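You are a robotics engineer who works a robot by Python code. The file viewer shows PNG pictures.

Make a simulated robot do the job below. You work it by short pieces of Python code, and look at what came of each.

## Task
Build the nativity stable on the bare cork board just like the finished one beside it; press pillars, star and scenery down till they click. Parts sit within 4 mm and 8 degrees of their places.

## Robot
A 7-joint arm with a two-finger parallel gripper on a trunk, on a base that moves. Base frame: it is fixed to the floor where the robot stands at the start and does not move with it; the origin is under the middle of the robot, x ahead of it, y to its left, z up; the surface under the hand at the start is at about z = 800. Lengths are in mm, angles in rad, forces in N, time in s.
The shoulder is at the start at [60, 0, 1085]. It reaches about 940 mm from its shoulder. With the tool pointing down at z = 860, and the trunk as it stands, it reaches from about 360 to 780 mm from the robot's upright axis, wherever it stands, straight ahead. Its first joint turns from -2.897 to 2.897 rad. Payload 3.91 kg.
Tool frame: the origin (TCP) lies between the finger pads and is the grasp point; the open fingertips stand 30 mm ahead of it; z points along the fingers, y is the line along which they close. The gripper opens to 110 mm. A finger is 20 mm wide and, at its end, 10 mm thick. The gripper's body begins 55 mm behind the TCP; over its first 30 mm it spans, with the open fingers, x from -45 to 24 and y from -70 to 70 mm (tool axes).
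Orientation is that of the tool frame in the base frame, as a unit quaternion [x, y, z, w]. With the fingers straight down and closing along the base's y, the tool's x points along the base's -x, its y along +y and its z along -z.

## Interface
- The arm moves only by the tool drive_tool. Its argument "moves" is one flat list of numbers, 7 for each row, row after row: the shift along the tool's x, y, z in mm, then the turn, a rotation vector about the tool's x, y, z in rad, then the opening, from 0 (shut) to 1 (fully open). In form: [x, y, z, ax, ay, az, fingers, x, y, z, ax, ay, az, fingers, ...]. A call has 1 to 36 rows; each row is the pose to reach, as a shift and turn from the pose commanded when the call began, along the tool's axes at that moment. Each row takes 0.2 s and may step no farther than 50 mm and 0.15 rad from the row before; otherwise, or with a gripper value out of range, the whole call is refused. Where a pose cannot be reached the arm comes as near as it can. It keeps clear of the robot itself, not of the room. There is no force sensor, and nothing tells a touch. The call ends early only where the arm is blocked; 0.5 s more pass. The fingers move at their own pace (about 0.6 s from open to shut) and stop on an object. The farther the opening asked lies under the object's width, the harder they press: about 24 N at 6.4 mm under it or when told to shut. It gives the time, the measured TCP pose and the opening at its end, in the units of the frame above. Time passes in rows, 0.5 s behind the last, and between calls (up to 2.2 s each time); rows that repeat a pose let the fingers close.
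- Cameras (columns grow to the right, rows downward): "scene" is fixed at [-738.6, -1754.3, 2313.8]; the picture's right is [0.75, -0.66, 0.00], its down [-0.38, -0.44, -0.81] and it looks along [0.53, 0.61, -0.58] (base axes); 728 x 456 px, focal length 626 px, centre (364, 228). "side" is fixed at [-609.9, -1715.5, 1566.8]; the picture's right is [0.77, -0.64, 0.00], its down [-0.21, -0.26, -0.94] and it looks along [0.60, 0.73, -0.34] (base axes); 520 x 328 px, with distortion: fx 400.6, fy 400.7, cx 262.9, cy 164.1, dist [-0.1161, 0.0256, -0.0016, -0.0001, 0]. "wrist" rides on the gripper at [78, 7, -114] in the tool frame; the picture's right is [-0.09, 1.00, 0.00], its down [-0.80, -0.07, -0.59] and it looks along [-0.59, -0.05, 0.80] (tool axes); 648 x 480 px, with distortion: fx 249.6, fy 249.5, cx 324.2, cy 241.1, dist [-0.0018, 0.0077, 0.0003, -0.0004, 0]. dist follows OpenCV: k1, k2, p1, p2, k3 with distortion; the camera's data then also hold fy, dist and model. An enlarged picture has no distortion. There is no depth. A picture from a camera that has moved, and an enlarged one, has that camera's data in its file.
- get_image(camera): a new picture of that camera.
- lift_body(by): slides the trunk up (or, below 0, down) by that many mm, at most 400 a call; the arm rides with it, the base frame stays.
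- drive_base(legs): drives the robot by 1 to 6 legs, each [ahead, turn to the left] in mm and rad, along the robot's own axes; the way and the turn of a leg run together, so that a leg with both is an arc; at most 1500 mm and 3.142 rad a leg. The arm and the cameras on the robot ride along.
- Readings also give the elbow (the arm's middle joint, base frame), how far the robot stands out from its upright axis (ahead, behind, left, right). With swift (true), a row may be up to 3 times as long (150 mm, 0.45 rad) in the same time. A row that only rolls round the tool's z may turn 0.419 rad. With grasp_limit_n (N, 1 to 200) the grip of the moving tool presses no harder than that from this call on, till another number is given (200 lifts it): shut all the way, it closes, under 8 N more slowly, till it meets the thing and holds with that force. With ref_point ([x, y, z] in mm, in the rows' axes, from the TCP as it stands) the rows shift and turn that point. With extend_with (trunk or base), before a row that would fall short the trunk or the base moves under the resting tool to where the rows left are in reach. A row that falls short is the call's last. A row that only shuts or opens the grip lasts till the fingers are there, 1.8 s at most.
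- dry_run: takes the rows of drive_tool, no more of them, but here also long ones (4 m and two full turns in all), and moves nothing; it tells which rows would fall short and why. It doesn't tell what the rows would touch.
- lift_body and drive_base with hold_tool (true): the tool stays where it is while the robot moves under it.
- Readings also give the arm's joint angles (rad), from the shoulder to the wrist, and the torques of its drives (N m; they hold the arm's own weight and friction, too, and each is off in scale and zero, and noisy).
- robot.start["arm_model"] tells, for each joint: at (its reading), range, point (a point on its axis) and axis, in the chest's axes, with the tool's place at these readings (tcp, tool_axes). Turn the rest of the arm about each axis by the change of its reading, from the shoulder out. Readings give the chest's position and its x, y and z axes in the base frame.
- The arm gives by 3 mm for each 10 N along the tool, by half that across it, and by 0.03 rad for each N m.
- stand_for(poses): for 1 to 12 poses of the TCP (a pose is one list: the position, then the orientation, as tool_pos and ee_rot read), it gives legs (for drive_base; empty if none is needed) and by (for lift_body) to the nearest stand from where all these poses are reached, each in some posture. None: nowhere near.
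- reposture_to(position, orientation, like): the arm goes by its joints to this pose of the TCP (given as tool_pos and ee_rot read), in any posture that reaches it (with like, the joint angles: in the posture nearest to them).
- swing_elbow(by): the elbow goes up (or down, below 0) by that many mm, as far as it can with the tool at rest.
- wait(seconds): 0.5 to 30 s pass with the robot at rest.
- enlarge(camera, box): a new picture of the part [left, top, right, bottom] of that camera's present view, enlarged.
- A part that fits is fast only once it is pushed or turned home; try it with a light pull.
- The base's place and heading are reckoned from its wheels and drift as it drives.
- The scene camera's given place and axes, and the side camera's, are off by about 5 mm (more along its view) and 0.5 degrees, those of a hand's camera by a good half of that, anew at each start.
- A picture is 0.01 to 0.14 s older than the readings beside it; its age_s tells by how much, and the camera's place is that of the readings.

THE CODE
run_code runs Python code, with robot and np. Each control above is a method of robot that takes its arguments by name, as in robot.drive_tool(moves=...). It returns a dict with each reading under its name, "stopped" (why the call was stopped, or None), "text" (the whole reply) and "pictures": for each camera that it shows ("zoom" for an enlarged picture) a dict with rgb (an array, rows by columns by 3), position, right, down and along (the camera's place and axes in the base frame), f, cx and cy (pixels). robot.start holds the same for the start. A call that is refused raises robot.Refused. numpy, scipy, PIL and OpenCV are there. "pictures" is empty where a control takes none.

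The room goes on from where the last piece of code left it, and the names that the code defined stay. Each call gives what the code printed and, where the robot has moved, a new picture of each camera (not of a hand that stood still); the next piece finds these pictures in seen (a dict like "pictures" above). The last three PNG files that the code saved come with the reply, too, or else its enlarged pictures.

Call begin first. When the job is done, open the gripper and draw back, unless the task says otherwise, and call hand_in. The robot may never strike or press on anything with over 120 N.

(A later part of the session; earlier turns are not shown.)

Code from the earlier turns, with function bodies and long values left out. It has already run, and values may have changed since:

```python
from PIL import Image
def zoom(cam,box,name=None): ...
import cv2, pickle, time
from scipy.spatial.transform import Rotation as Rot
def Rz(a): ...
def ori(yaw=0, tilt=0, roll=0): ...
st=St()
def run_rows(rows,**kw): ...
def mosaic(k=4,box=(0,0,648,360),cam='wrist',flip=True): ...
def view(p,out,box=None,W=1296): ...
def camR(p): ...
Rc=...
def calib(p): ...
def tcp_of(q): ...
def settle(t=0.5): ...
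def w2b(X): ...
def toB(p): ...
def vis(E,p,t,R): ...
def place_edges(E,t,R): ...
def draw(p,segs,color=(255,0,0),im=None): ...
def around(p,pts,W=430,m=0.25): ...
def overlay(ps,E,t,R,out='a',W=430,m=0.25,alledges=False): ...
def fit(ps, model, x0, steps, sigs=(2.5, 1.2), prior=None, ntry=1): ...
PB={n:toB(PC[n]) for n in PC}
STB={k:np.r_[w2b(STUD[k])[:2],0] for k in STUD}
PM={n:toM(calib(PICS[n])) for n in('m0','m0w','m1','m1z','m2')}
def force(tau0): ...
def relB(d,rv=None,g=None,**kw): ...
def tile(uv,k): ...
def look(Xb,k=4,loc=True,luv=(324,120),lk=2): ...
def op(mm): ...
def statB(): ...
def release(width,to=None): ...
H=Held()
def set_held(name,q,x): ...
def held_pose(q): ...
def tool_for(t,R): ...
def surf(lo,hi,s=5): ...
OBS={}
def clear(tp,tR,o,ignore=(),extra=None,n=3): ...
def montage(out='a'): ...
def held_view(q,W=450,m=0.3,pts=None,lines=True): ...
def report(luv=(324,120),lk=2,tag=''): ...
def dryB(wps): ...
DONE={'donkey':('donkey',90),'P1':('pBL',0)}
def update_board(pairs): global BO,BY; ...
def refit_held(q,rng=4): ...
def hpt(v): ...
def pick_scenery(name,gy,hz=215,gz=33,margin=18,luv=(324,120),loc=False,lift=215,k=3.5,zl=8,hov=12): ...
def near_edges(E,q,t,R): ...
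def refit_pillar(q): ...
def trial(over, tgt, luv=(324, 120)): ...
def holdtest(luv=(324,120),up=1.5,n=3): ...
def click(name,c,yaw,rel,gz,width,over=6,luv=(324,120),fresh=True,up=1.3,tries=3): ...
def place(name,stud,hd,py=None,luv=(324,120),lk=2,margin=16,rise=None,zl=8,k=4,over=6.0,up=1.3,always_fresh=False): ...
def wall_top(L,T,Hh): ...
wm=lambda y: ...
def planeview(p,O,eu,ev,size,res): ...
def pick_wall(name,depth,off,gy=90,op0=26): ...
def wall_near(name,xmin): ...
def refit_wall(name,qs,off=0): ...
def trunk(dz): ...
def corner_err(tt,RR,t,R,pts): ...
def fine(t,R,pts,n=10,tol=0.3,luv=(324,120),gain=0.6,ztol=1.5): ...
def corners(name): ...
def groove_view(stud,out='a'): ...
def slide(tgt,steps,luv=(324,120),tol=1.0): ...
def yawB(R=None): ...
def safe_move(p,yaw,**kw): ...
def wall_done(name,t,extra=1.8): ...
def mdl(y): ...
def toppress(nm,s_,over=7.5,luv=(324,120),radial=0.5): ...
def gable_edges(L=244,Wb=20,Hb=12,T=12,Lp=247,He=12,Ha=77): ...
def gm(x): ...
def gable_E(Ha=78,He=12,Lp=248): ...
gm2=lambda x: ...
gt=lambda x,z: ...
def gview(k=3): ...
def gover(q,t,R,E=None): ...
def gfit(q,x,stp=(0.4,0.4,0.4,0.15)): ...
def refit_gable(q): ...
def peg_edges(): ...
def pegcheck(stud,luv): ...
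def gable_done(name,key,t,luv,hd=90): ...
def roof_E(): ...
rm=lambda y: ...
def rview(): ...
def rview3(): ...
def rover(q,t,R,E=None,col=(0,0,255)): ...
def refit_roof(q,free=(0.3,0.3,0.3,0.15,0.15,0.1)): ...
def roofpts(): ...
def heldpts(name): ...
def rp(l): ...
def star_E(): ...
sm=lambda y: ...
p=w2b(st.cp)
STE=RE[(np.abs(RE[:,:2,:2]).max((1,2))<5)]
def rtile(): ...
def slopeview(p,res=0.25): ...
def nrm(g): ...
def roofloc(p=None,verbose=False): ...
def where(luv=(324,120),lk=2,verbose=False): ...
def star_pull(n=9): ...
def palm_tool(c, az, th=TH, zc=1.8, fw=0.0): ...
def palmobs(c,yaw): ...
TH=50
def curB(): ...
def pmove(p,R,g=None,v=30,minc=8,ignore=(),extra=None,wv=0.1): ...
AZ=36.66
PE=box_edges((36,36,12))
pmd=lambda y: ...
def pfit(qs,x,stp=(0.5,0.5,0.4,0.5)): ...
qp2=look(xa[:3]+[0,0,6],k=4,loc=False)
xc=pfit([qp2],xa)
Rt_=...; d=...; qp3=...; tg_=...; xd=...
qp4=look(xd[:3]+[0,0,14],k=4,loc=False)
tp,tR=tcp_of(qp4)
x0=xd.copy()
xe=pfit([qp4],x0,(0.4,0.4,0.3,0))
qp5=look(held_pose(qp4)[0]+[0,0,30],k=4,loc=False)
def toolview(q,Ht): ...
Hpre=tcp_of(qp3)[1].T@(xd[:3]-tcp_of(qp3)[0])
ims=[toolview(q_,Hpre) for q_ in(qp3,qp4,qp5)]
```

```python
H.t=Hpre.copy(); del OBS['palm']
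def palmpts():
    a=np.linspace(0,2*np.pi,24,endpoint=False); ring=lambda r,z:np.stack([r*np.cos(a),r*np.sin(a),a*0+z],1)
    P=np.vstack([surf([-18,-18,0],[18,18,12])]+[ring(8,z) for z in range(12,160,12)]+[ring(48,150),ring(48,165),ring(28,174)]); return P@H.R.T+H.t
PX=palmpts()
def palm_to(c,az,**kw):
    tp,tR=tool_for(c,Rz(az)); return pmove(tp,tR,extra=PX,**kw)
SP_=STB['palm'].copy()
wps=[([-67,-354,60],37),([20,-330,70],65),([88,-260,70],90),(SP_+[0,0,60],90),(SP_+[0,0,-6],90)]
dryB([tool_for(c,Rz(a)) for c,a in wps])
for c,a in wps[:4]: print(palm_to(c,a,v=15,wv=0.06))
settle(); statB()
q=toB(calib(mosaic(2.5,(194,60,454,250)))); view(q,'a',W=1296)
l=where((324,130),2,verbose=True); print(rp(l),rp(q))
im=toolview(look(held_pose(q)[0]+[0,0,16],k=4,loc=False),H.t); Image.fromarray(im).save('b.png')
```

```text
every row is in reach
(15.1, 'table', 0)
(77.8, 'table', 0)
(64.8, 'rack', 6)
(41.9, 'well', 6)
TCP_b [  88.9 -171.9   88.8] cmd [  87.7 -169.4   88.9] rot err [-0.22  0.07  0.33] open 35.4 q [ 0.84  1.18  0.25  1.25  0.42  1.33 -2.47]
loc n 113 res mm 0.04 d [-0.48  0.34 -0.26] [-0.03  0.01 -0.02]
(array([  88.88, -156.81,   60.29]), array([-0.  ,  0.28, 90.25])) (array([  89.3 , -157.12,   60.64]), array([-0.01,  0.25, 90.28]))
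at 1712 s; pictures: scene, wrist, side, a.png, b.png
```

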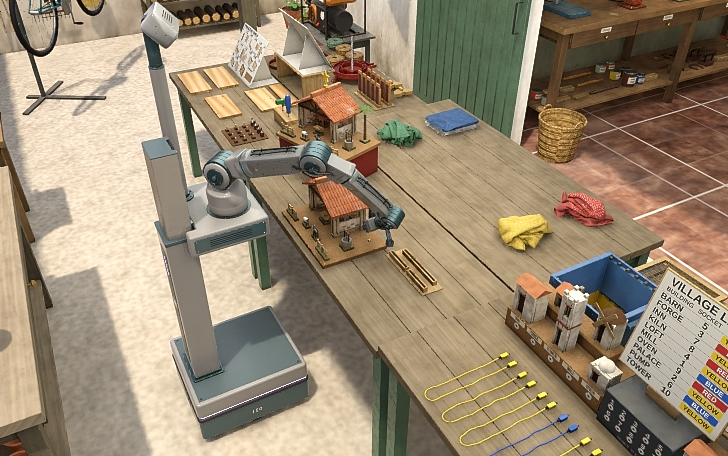

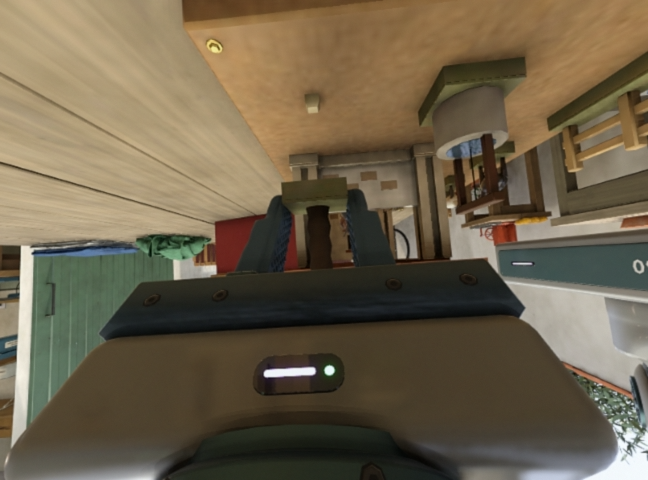

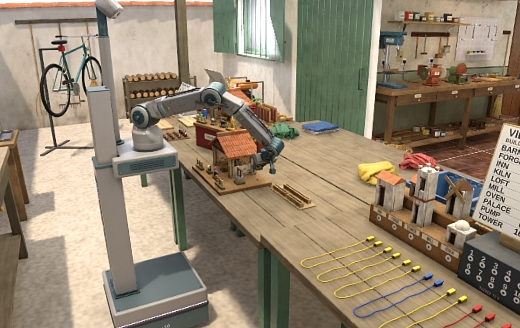

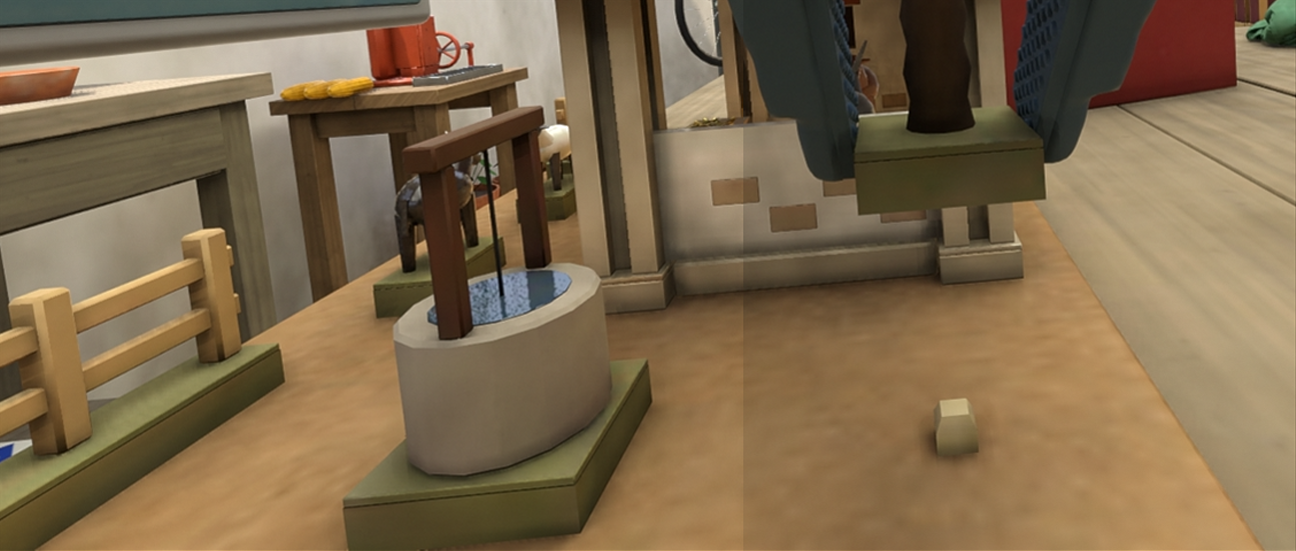

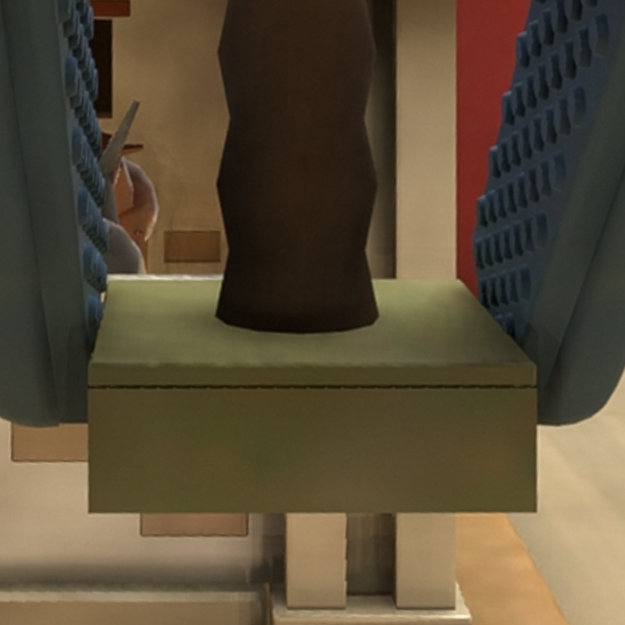

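```python
def armdist(X):
    el=w2b(st.r['elbow']); wr=hpt([0,0,-205]); u=np.clip((X-el)@(wr-el)/((wr-el)@(wr-el)),0,1); return np.linalg.norm(el+u*(wr-el)-X).round(0)
t,R=held_pose(l); print('elbow',w2b(st.r['elbow']),'wrist',hpt([0,0,-205]),'crown',armdist(t+[0,0,165]),'star',armdist(np.array([45,50,290])),'eave',armdist(np.array([-45,-97,120])))
qz=look(SP_+[0,0,4],k=6,luv=(324,130)); xs,s_=fit([qz],lambda y:(STE,np.array(y[:3]),Rz(y[3])),[*SP_,0],[0.3,0.3,0,0],sigs=(2.5,1.3),ntry=3); print('stud',xs.round(2),SP_)
st.ims=[overlay([qz],STE,SP_,np.eye(3),out=None,W=500,m=1.0)]
PP=np.array([[5,5,0],[-5,5,0],[5,-5,0],[-5,-5,0],[0,0,50]],float)
tp,tR=tcp_of(l); tp2,tR2=tool_for(SP_+[0,0,22],Rz(90)); relB(tp2-tp,np.degrees(Rot.from_matrix(tR2@tR.T).as_rotvec()),v=8); settle()
l=where((340,130),2,verbose=True); print(rp(l),rp(toB(calib(tile((324,120),2)))))
qz=look(SP_+[0,0,12],k=4,luv=(340,130)); im=around(qz,SP_+np.array([[-25,0,0],[25,0,35]]),700,0.1); tt,RR=held_pose(qz)
a_=draw(im,place_edges(STE,SP_,np.eye(3))[vis(STE,im,SP_,np.eye(3))],(0,0,255)); st.ims.append(draw(im,place_edges(PE,tt,RR)[vis(PE,im,tt,RR)],im=a_)); montage()
```

```text
elbow [-138.982 -189.242  455.298] wrist [  89.419 -327.748  222.033] crown 156.0 star 317.0 eave 264.0
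loc n 118 res mm 0.04 d [-0.46  0.33 -0.3 ] [-0.02  0.02 -0.03]
stud [  87.78 -154.45    0.      0.  ] [  87.818 -154.664    0.   ]
loc n 82 res mm 0.05 d [-0.75  0.4  -0.67] [-0.04 -0.02 -0.06]
(array([  88.01, -153.66,   21.41]), array([-0.22, -0.18, 89.72])) (array([  88.59, -154.01,   22.18]), array([-0.2 , -0.22, 89.78]))
loc n 73 res mm 0.05 d [-0.64  0.39 -0.65] [-0.05 -0.01 -0.03]
at 1714 s; pictures: scene, wrist, side, a.png
```

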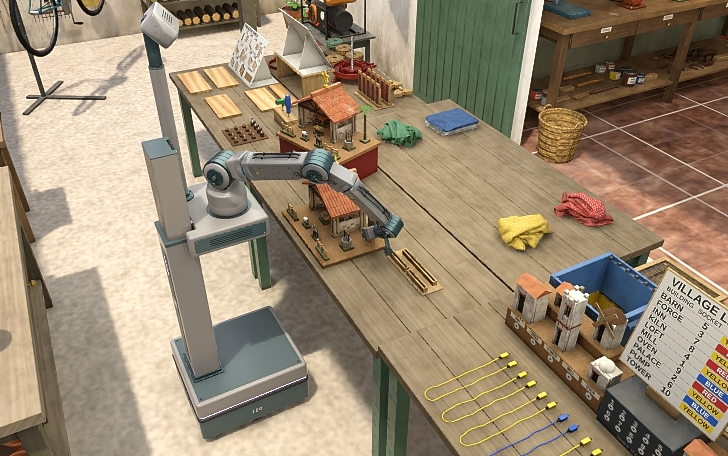

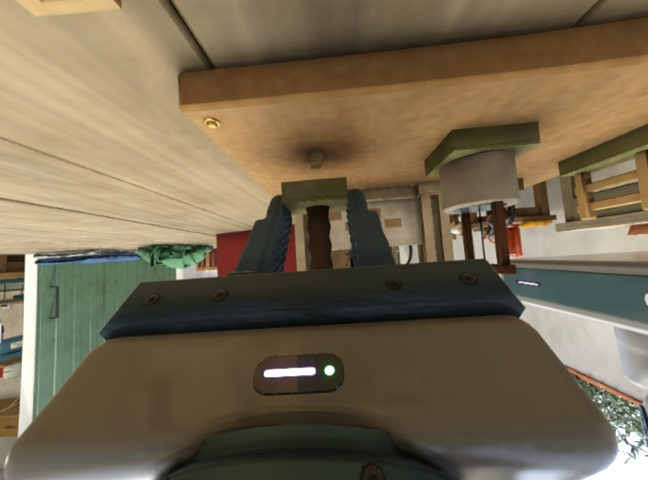

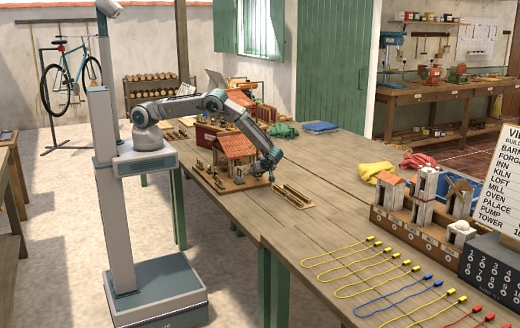

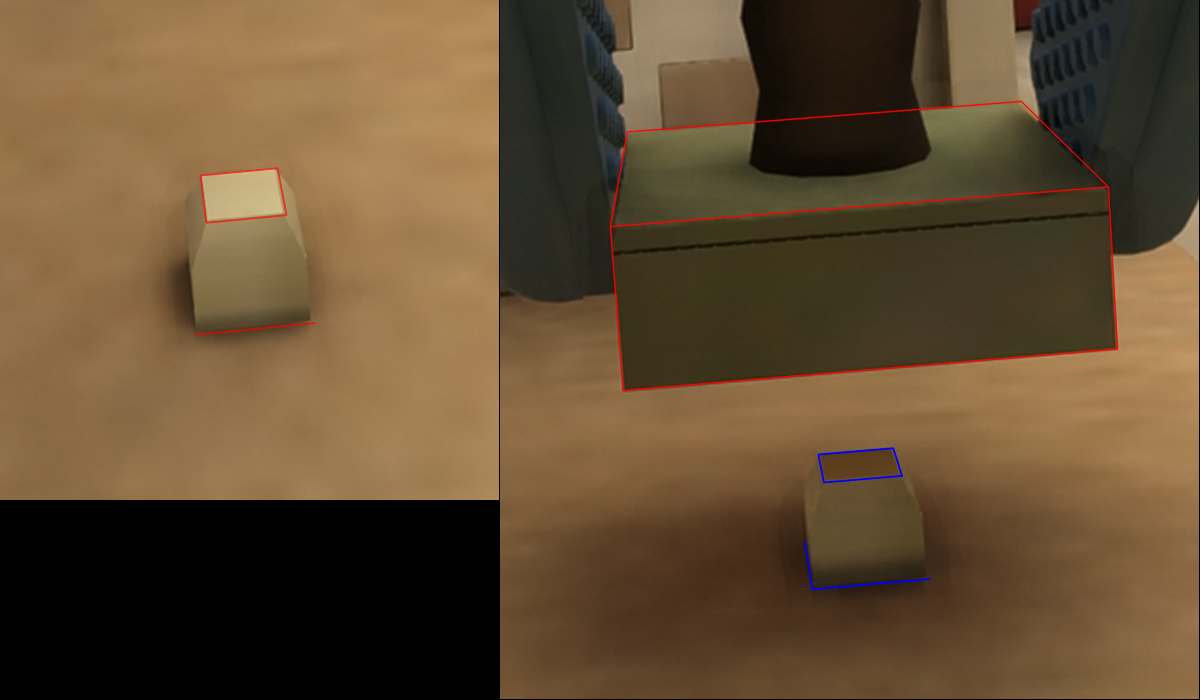

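```python
tp2,tR2=tool_for(SP_,Rz(90)); print(clear(tp2,tR2,54,n=5))
luv=(350,140)
t,R,ce=fine(SP_+[0,0,12.5],Rz(90),PP,luv=luv,tol=0.35,n=12); assert ce<0.7
settle(); tau=st.tau.copy(); ok,t=slide(SP_,[-4,-3,-3,-2],luv=luv); print(ok,t)
qz=look(SP_+[0,0,12],k=4,luv=luv); im=around(qz,SP_+np.array([[-25,0,0],[25,0,25]]),700,0.1); tt,RR=held_pose(qz)
Image.fromarray(draw(im,place_edges(PE,tt,RR)[vis(PE,im,tt,RR)])).save('a.png')
```

```text
[('board', 1.7), ('table', 19.5), ('well', 30.6), ('rack', 30.9), ('P3', 66.2)]
  n 81 error [-0.17 -0.97 -8.99] [-0.17  0.22  0.27] corner 1.00
  n 53 error [-0.36 -0.79 -1.25] [-0.21  0.23  0.28] corner 0.82
  n 57 error [-0.51 -0.66 -1.14] [ 0.24 -0.03 -0.26] corner 0.86
  n 53 error [-0.09  0.24  0.09] [ 0.25 -0.06 -0.32] corner 0.27
 part [  88.12 -155.09    8.69] rpy [ 0.06  0.24 90.29] open 35.4 n 45
    lag 0.19 F [ 0.3 -0.  -0.5]
 part [  88.18 -155.23    5.56] rpy [ 0.04  0.22 90.24] open 35.4 n 42
    lag -0.12 F [-0.3  0.1  0.1]
 part [  88.07 -154.86    3.03] rpy [ 0.01  0.19 90.24] open 35.4 n 38
    lag 0.47 F [-0.2  1.2  1. ]
 part [  88.02 -154.87    1.2 ] rpy [ 0.05  0.22 90.27] open 35.4 n 32
    lag 0.17 F [-0.   0.6 -0.5]
True [  88.02  -154.867    1.201]
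loc n 32 res mm 0.05 d [-0.57  0.91  0.83] [-0.06  0.05  0.07]
at 1723 s; pictures: scene, wrist, side, a.png
```

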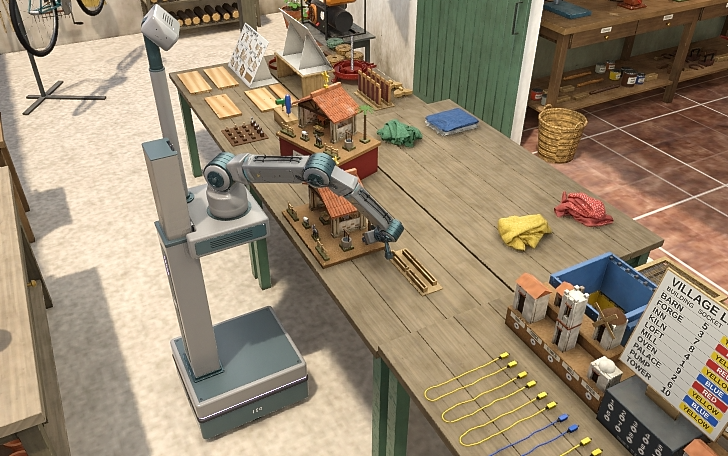

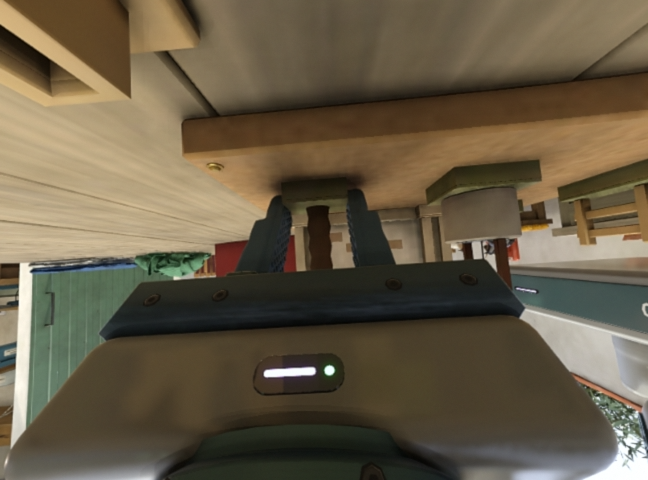

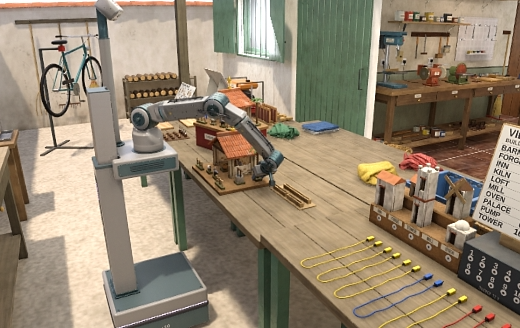

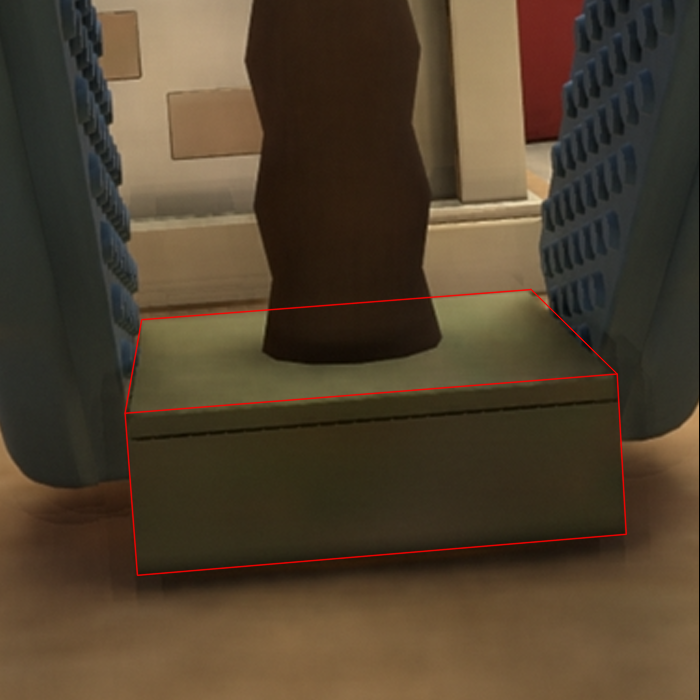

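```python
trunk(-t[2]-2); t,R=report(luv); F=force(tau); print('F',F.round(1)); ov=2
while F[2]<9.5 and ov<10:
    trunk(-2); ov+=2; t,R=report(luv); F=force(tau); print(ov,'F',F.round(1))
    if t[2]<-1.0: print('slipping'); break
qz=look(SP_+[0,0,12],k=4,luv=luv); im=around(qz,SP_+np.array([[-25,0,0],[25,0,25]]),700,0.1); tt,RR=held_pose(qz)
Image.fromarray(draw(im,place_edges(PE,tt,RR)[vis(PE,im,tt,RR)])).save('a.png')
trunk(ov-2); t,R=report(luv); print('F',force(tau).round(1))
```

```text
part [  87.93 -154.81    0.28] rpy [ 0.02  0.04 90.2 ] open 35.4 n 31
F [-1.9  1.7  5.4]
 part [  87.91 -154.82    0.26] rpy [ 0.02 -0.09 90.21] open 35.4 n 33
4 F [-1.4  1.4  8.7]
 part [  87.9  -154.73    0.23] rpy [-0.06 -0.35 90.2 ] open 35.4 n 32
6 F [-1.   1.7 12.5]
loc n 30 res mm 0.04 d [0.37 0.57 0.03] [-0.09 -0.   -0.02]
 part [  87.9  -154.65    0.21] rpy [-0.06 -0.33 90.19] open 35.4 n 32
F [-1.6  1.   6.5]
at 1728 s; pictures: scene, wrist, side, a.png
```

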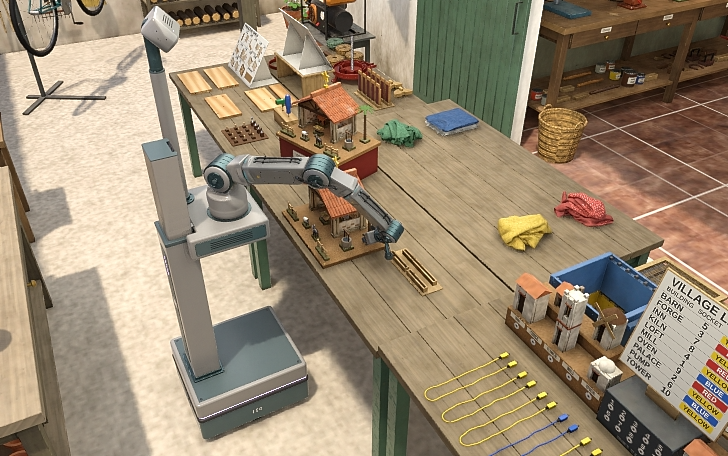

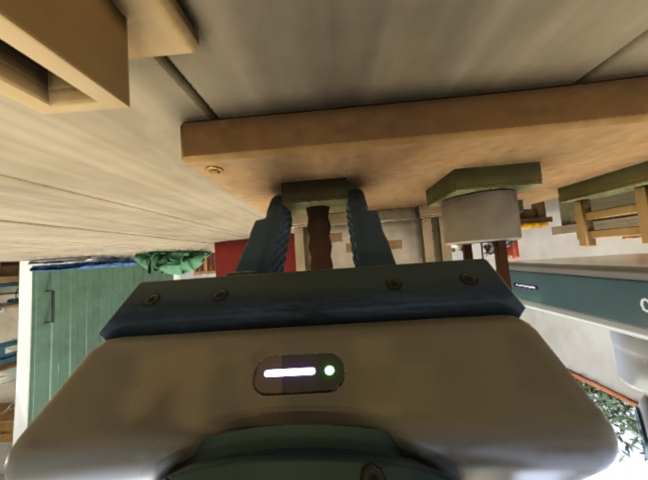

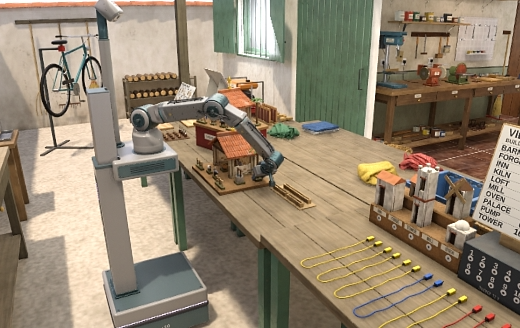

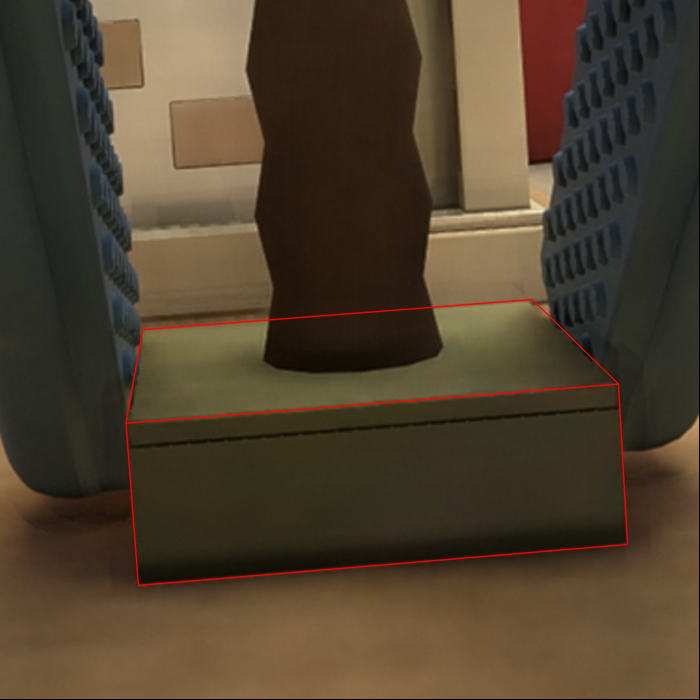

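```python
t0,_=held_pose(where(luv)); up=0; res_='?'
for i in range(16):
    stp=1.0 if force(tau)[2]>3.5 else 0.5
    relB([0,0,stp],v=1); up+=stp; settle(); t1,R1=held_pose(where(luv)); F=force(tau)
    print('up %.1f  rose %.2f  F'%(up,t1[2]-t0[2]),F.round(1),t1.round(2))
    if t1[2]-t0[2]>0.5: res_='LOOSE'; break
    if F[2]<-1.9: res_='HOLDS'; break
print(res_)
if res_=='HOLDS': relB([0,0,-1.6],v=0.8); t,R=report(luv); print(force(tau).round(1))
```

```text
up 1.0  rose 0.00  F [0.8 2.7 2.7] [  87.92 -154.7     0.22]
up 1.5  rose 0.00  F [0.9 3.1 2.7] [  87.9  -154.67    0.21]
up 2.0  rose -0.01  F [0.5 0.9 0.3] [  87.87 -154.62    0.2 ]
up 2.5  rose -0.03  F [ 0.4  0.3 -0.6] [  87.89 -154.68    0.18]
up 3.0  rose -0.02  F [ 0.7  1.9 -2.7] [  87.88 -154.7     0.19]
HOLDS
 part [  87.89 -154.77    0.22] rpy [ 0.08 -0.06 90.07] open 35.4 n 30
[-0.5  1.4  2.2]
at 1733 s; pictures: scene, wrist, side, 3158_zoom.png, 3161_zoom.png, 3164_zoom.png
```

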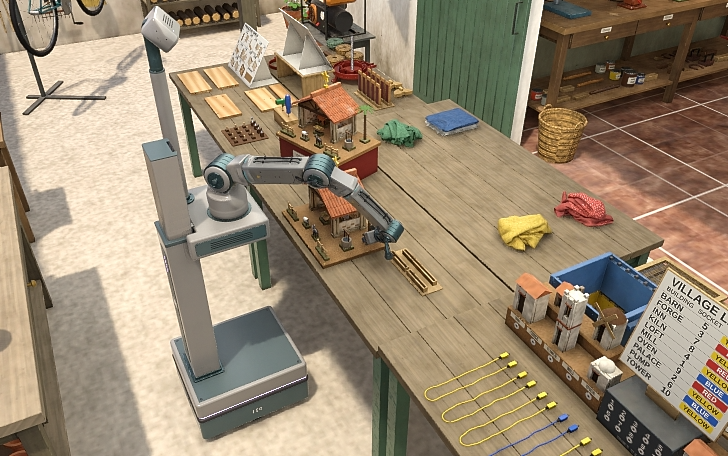

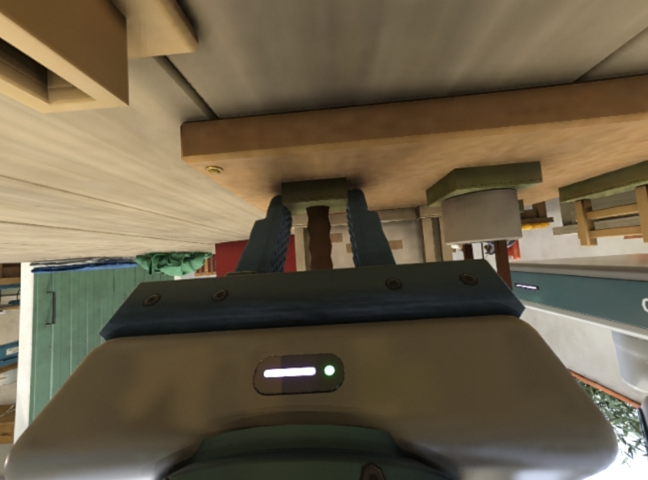

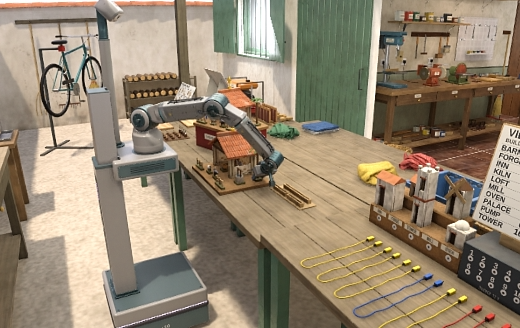

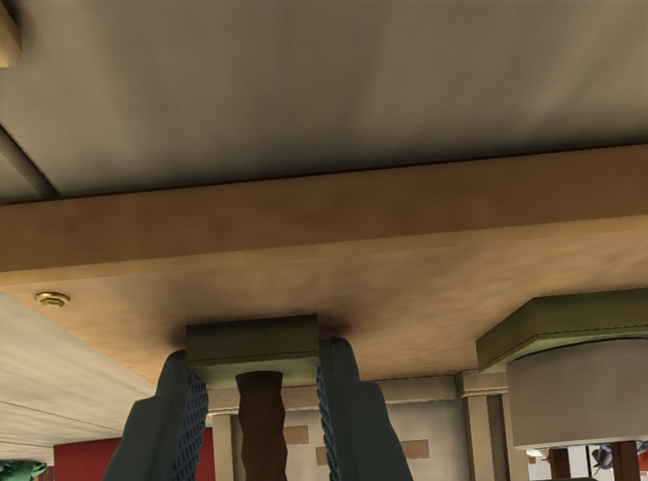

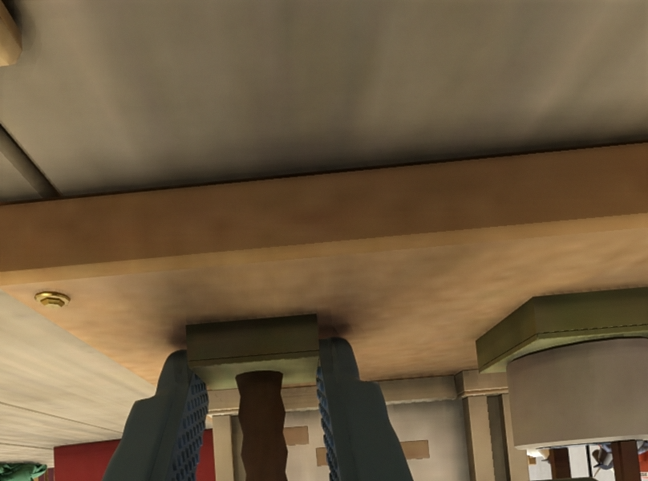

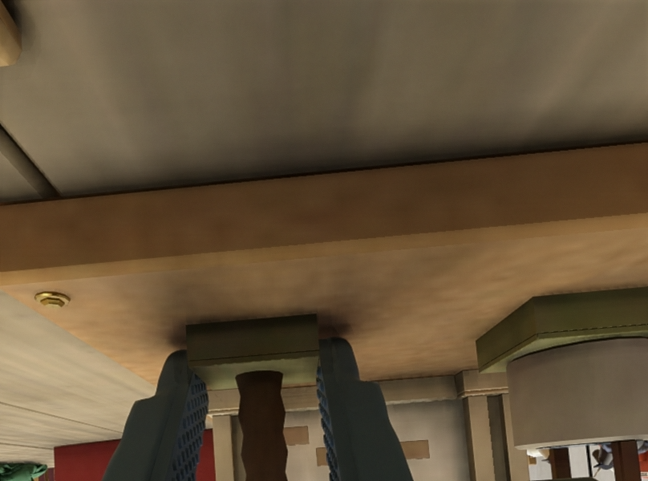

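```python
relB([0,0,0.6],v=1); release(36,46); settle(); za=held_pose(where(luv))[0]; print('free at',za.round(2))
def lift_probe(up=1.3):
    settle(); a=held_pose(where(luv))[0]; ta=st.tau.copy()
    for i in range(3): relB([0,0,up/3],v=1); settle()
    b=held_pose(where(luv))[0]; F=force(ta); relB([0,0,-up],v=0.75); settle(); c_=held_pose(where(luv))[0]
    print('from',a.round(2),'rose %.2f'%(b[2]-a[2]),'F',F.round(1),'back to',c_.round(2)); return b[2]-a[2]
lift_probe(); lift_probe()
run_rows([(st.cp.copy(),st.cR.copy(),op(a)) for a in (42,39,38,37,36,35,34,32,29)]+[(st.cp.copy(),st.cR.copy(),0.0)]*2,grasp_limit_n=200); print(st.open)
r_=lift_probe()
```

```text
released: opening 45.9
free at [  87.91 -155.48   -0.18]
from [  87.93 -155.47   -0.18] rose 0.89 F [ 0.   0.3 -0.1] back to [  88.16 -155.96    0.55]
from [  88.2  -156.06    0.63] rose 0.03 F [-0.   0.1  0.5] back to [  88.18 -155.91    0.59]
35.1
from [  87.89 -155.99   -0.14] rose 0.01 F [ 4.5  0.3 -3. ] back to [  87.89 -155.99   -0.12]
at 1750 s; pictures: scene, wrist, side, 3196_zoom.png, 3203_zoom.png, 3206_zoom.png
```

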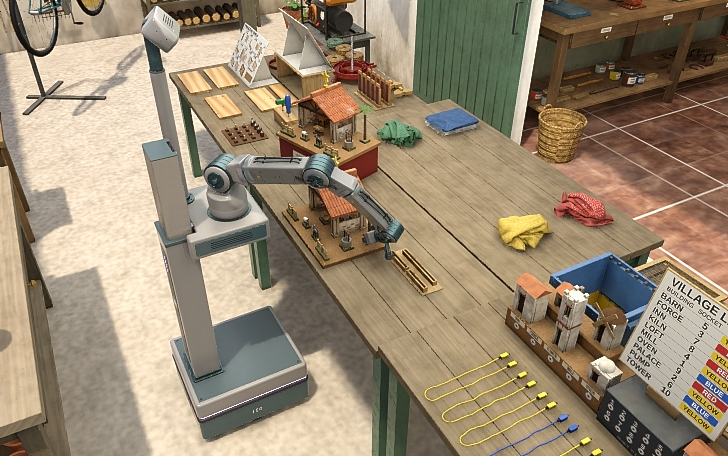

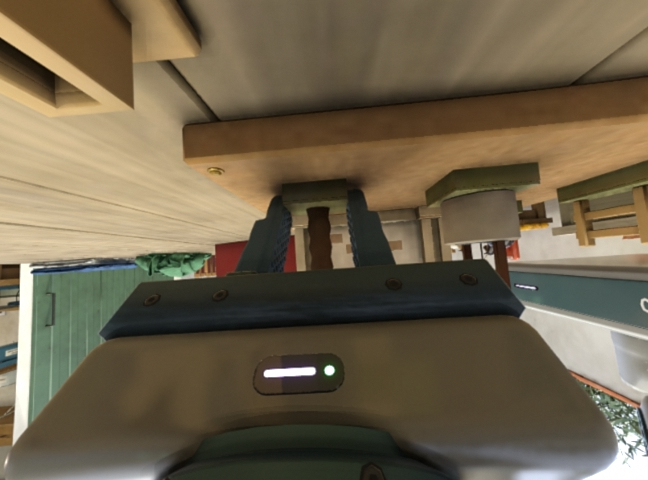

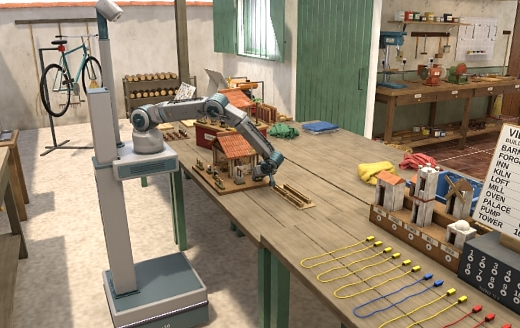

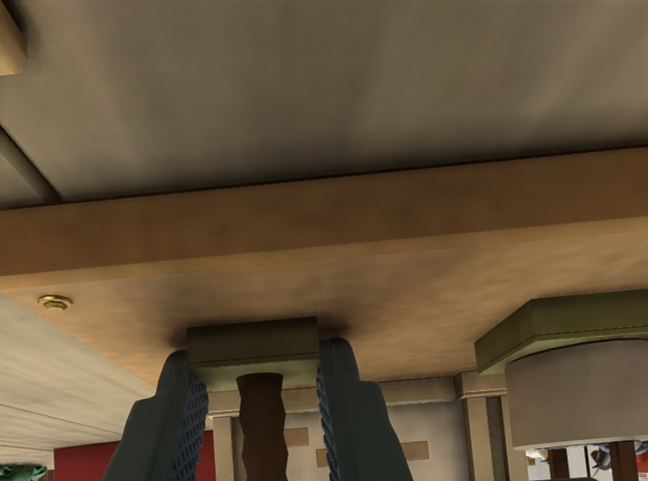

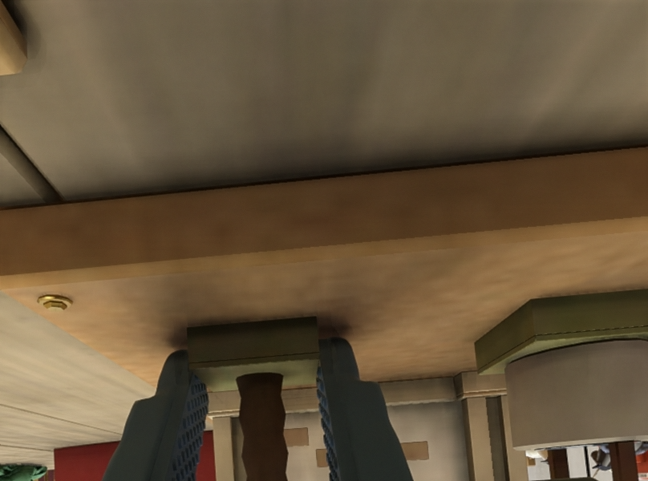

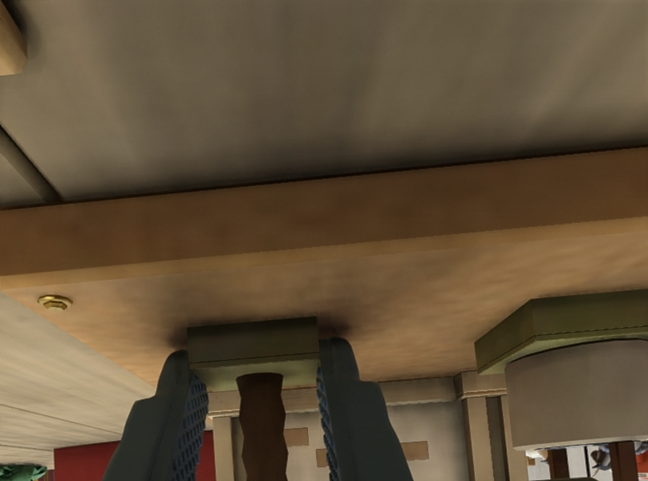

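```python
settle(); tau2=st.tau.copy(); relB([0,0,-5],v=1.25); t,R=report(luv); print(force(tau2).round(1), force(tau).round(1))
relB([0,0,4.3],v=1.1); settle(); print(force(tau).round(1))
release(36,56); settle()
OBS['palm']=palmobs(SP_,0)+[(SP_[0],SP_[1],0,36,36,0,12)]; DONE['palm']=(SP_,90)
p,Rc=curB(); print(pmove(p+[0,-8,6],Rc,v=4,minc=0.5)); print(pmove(p+[0,-60,50],Rc,v=12,minc=5)); settle()
q=look(SP_+[0,0,10],k=4,luv=(350,140)); y=pfit([q],[*SP_,90]); overlay([q],PE,SP_,Rz(90),out='a',W=700,m=0.5); None
```

```text
part [  87.92 -156.03   -0.04] rpy [ 0.1  -0.04 90.3 ] open 35.1 n 30
[0.1 1.  8.4] [-0.   0.9  8.8]
[ 3.  -0.8  2.3]
released: opening 56.4
Traceback (most recent call last):
  File "code182", line 5, in <module>
    p,Rc=curB(); print(pmove(p+[0,-8,6],Rc,v=4,minc=0.5)); print(pmove(p+[0,-60,50],Rc,v=12,minc=5)); settle()
                       ~~~~~^^^^^^^^^^^^^^^^^^^^^^^^^^^^
  File "code171", line 7, in pmove
    assert c[0]>=minc,('clearance',c)
           ^^^^^^^^^^
AssertionError: ('clearance', (0.4, 'board', 0))
at 1756 s; pictures: scene, wrist, side, 3211_zoom.png
```

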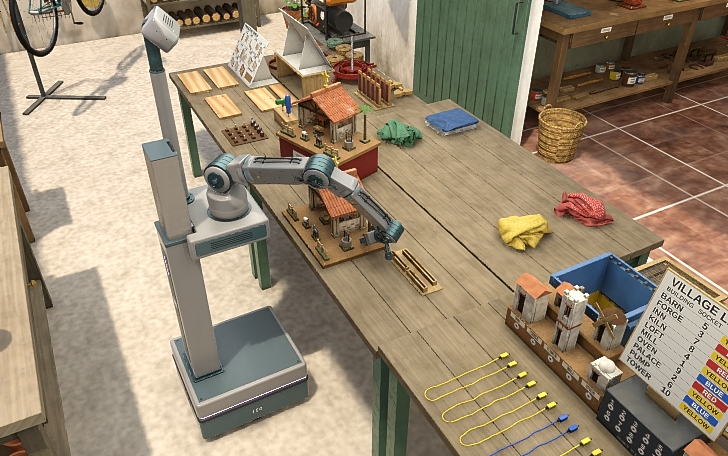

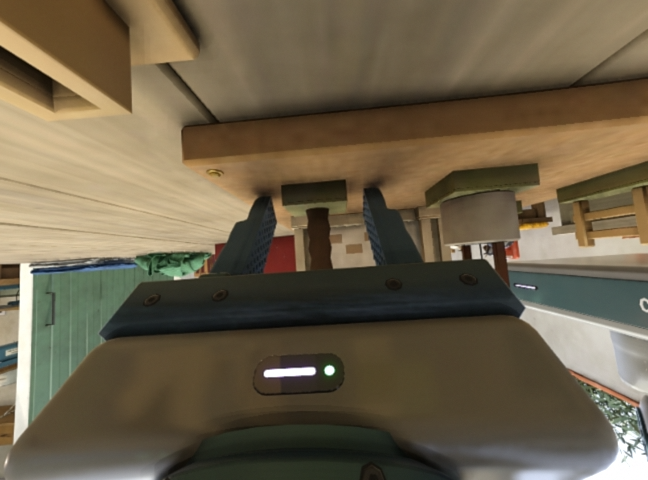

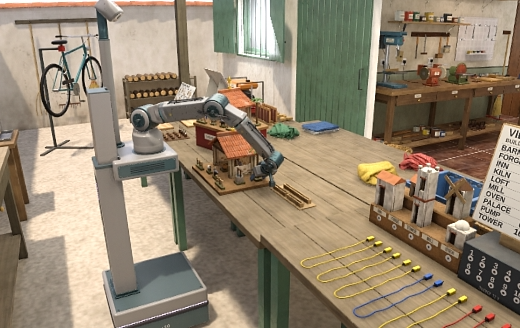

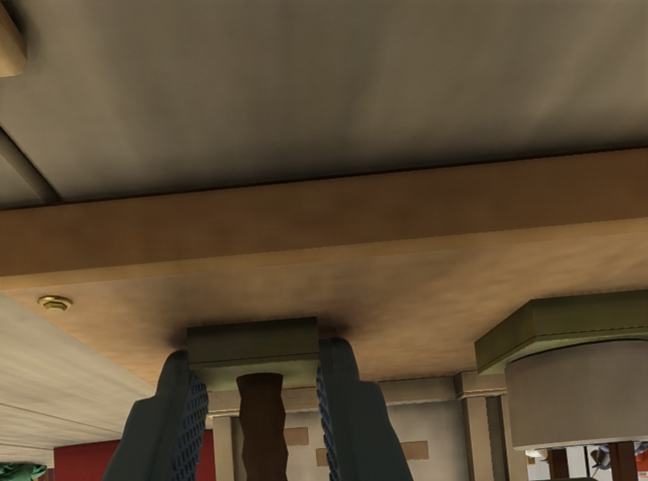

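```python
p,Rc=curB(); print(pmove(p+[0,-6,7],Rc,v=4,minc=5,ignore=('board',))); print(pmove(p+[0,-60,50],Rc,v=12,minc=5)); settle()
q=look(SP_+[0,0,10],k=4,luv=(350,140)); y=pfit([q],[*SP_,90]); overlay([q],PE,SP_,Rz(90),out='a',W=700,m=0.5); None
```

```text
(8.4, 'palm', 0)
(7.4, 'board', 0)
loc n 97 res mm 0.04 d [0.3  1.25 0.44] [-0.07  0.   -0.03]
palm fit [  87.95 -153.04   -0.61   90.03] 6.0
at 1760 s; pictures: scene, wrist, side, a.png
```

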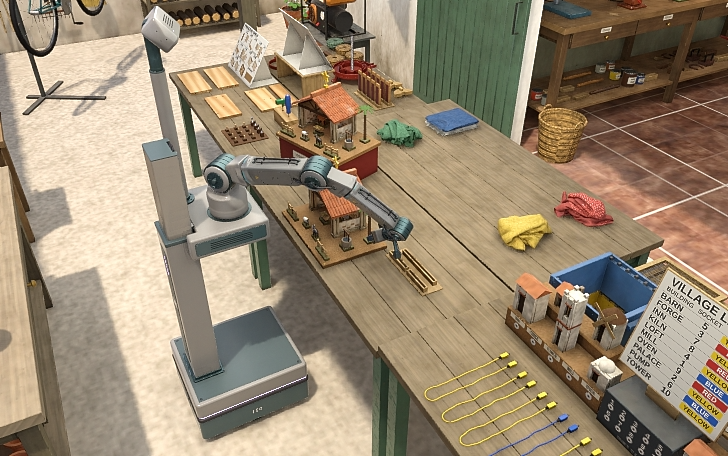

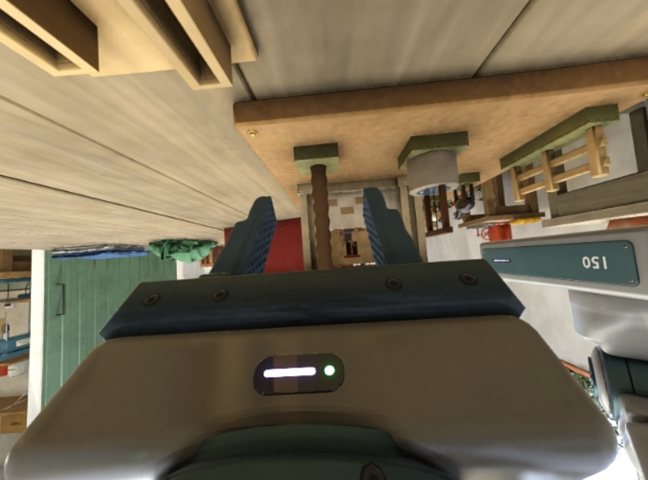

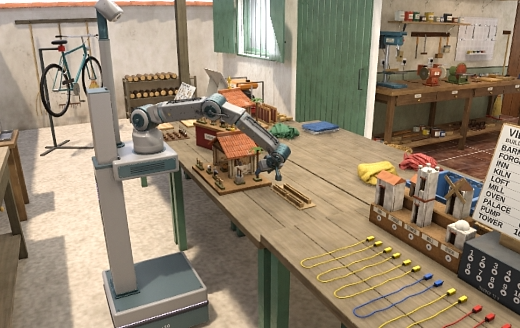

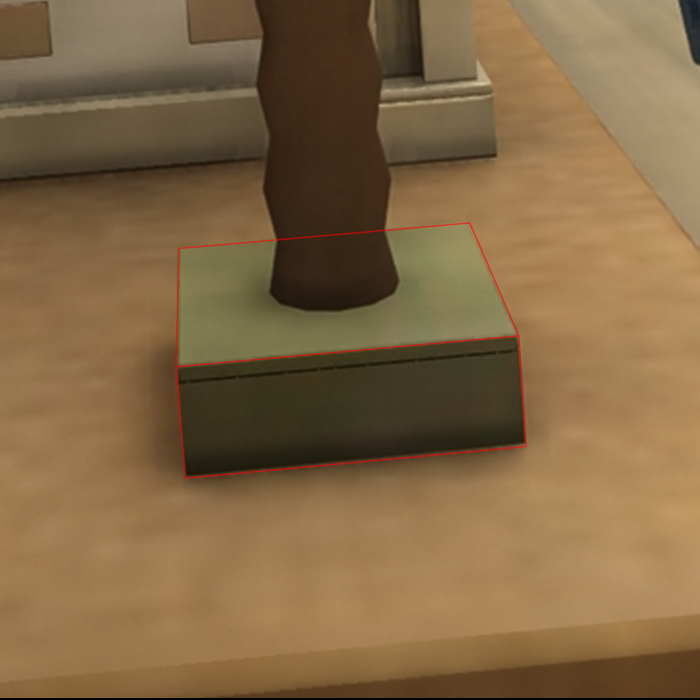

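```python
p,Rc=curB(); print(pmove(p+[0,-70,40],Rc,v=15,minc=8)); trunk(st.r['trunk travel left (down, up)'][1]-1)
p,Rc=curB(); print(pmove([p[0]-20,p[1]-20,260],ori(75,35),v=25))
def same_view(k):
    tp,tR=tcp_of(PM[k]); print(k,tp.round(0),tR[:,2].round(2),clear(tp,tR,110)); return tp,tR
vs={k:same_view(k) for k in('m2','m1','m0')}
dryB([vs['m2'],vs['m1']])
```

```text
(28.8, 'palm', 0)
(64.3, 'palm', 1)
m2 [-177. -243.  340.] [ 0.36  0.5  -0.79] [('palm', 223.3), ('roof', 257.3), ('fence1', 266.9)]
m1 [-159. -267.  170.] [ 0.34  0.58 -0.74] [('fence1', 121.9), ('well', 141.1), ('board', 154.5)]
m0 [-201.   13.  161.] [ 0.82 -0.01 -0.58] [('fence2', 103.3), ('goat', 109.7), ('fence1', 111.4)]
every row is in reach
at 1764 s; pictures: scene, wrist, side
```

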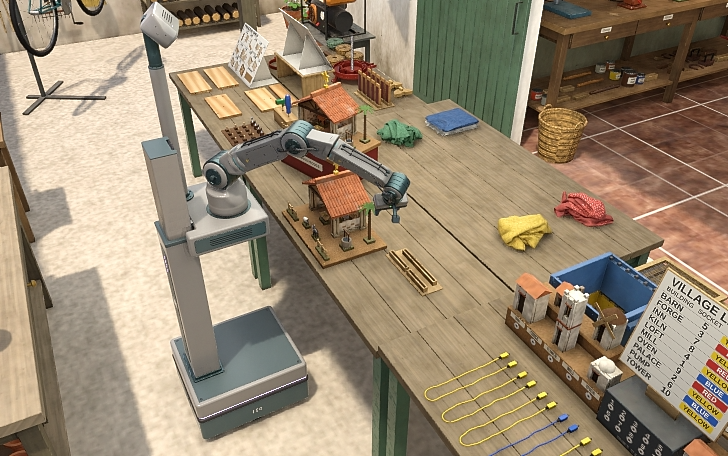

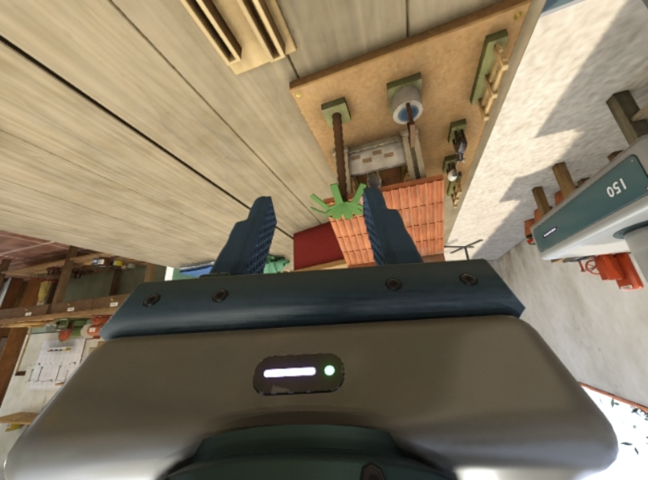

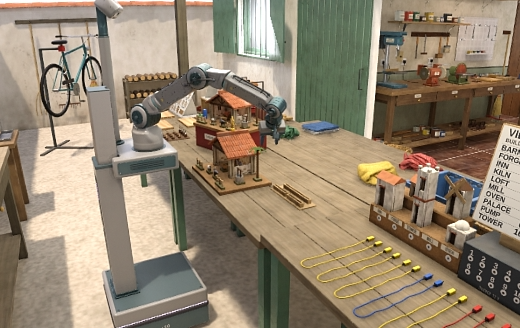

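```python
def warp_to(p,ref):
    Kp=np.array([[p['f'],0,p['cx']],[0,p['f'],p['cy']],[0,0,1]]); Kr=np.array([[ref['f'],0,ref['cx']],[0,ref['f'],ref['cy']],[0,0,1]])
    Hh=Kp@camR(p).T@camR(ref)@np.linalg.inv(Kr); h,w=ref['rgb'].shape[:2]
    return cv2.warpPerspective(p['rgb'],Hh,(w,h),flags=cv2.INTER_CUBIC|cv2.WARP_INVERSE_MAP)
def compare(k,out,kk=3):
    settle(); p=toB(calib(mosaic(kk,(0,0,648,320)))); print(k,'camera off',(p['position']-PM[k]['position']).round(1)); PB['fin_'+k]=p
    a=warp_to(p,PM[k]); Image.fromarray(a).save(out+'.png'); return a
print(pmove(*vs['m2'],g=1.0)); settle(); tp,tR=tcp_of(toB(calib(tile((324,120),2)))); relB(vs['m2'][0]-tp,v=5)
a2=compare('m2','a',4)
Image.fromarray(cv2.addWeighted(a2,0.5,PM['m2']['rgb'],0.5,0)).save('b.png')
```

```text
(109.9, 'palm', 0)
m2 camera off [ 0.1  0.3 -1.1]
at 1769 s; pictures: scene, wrist, side, a.png, b.png
```

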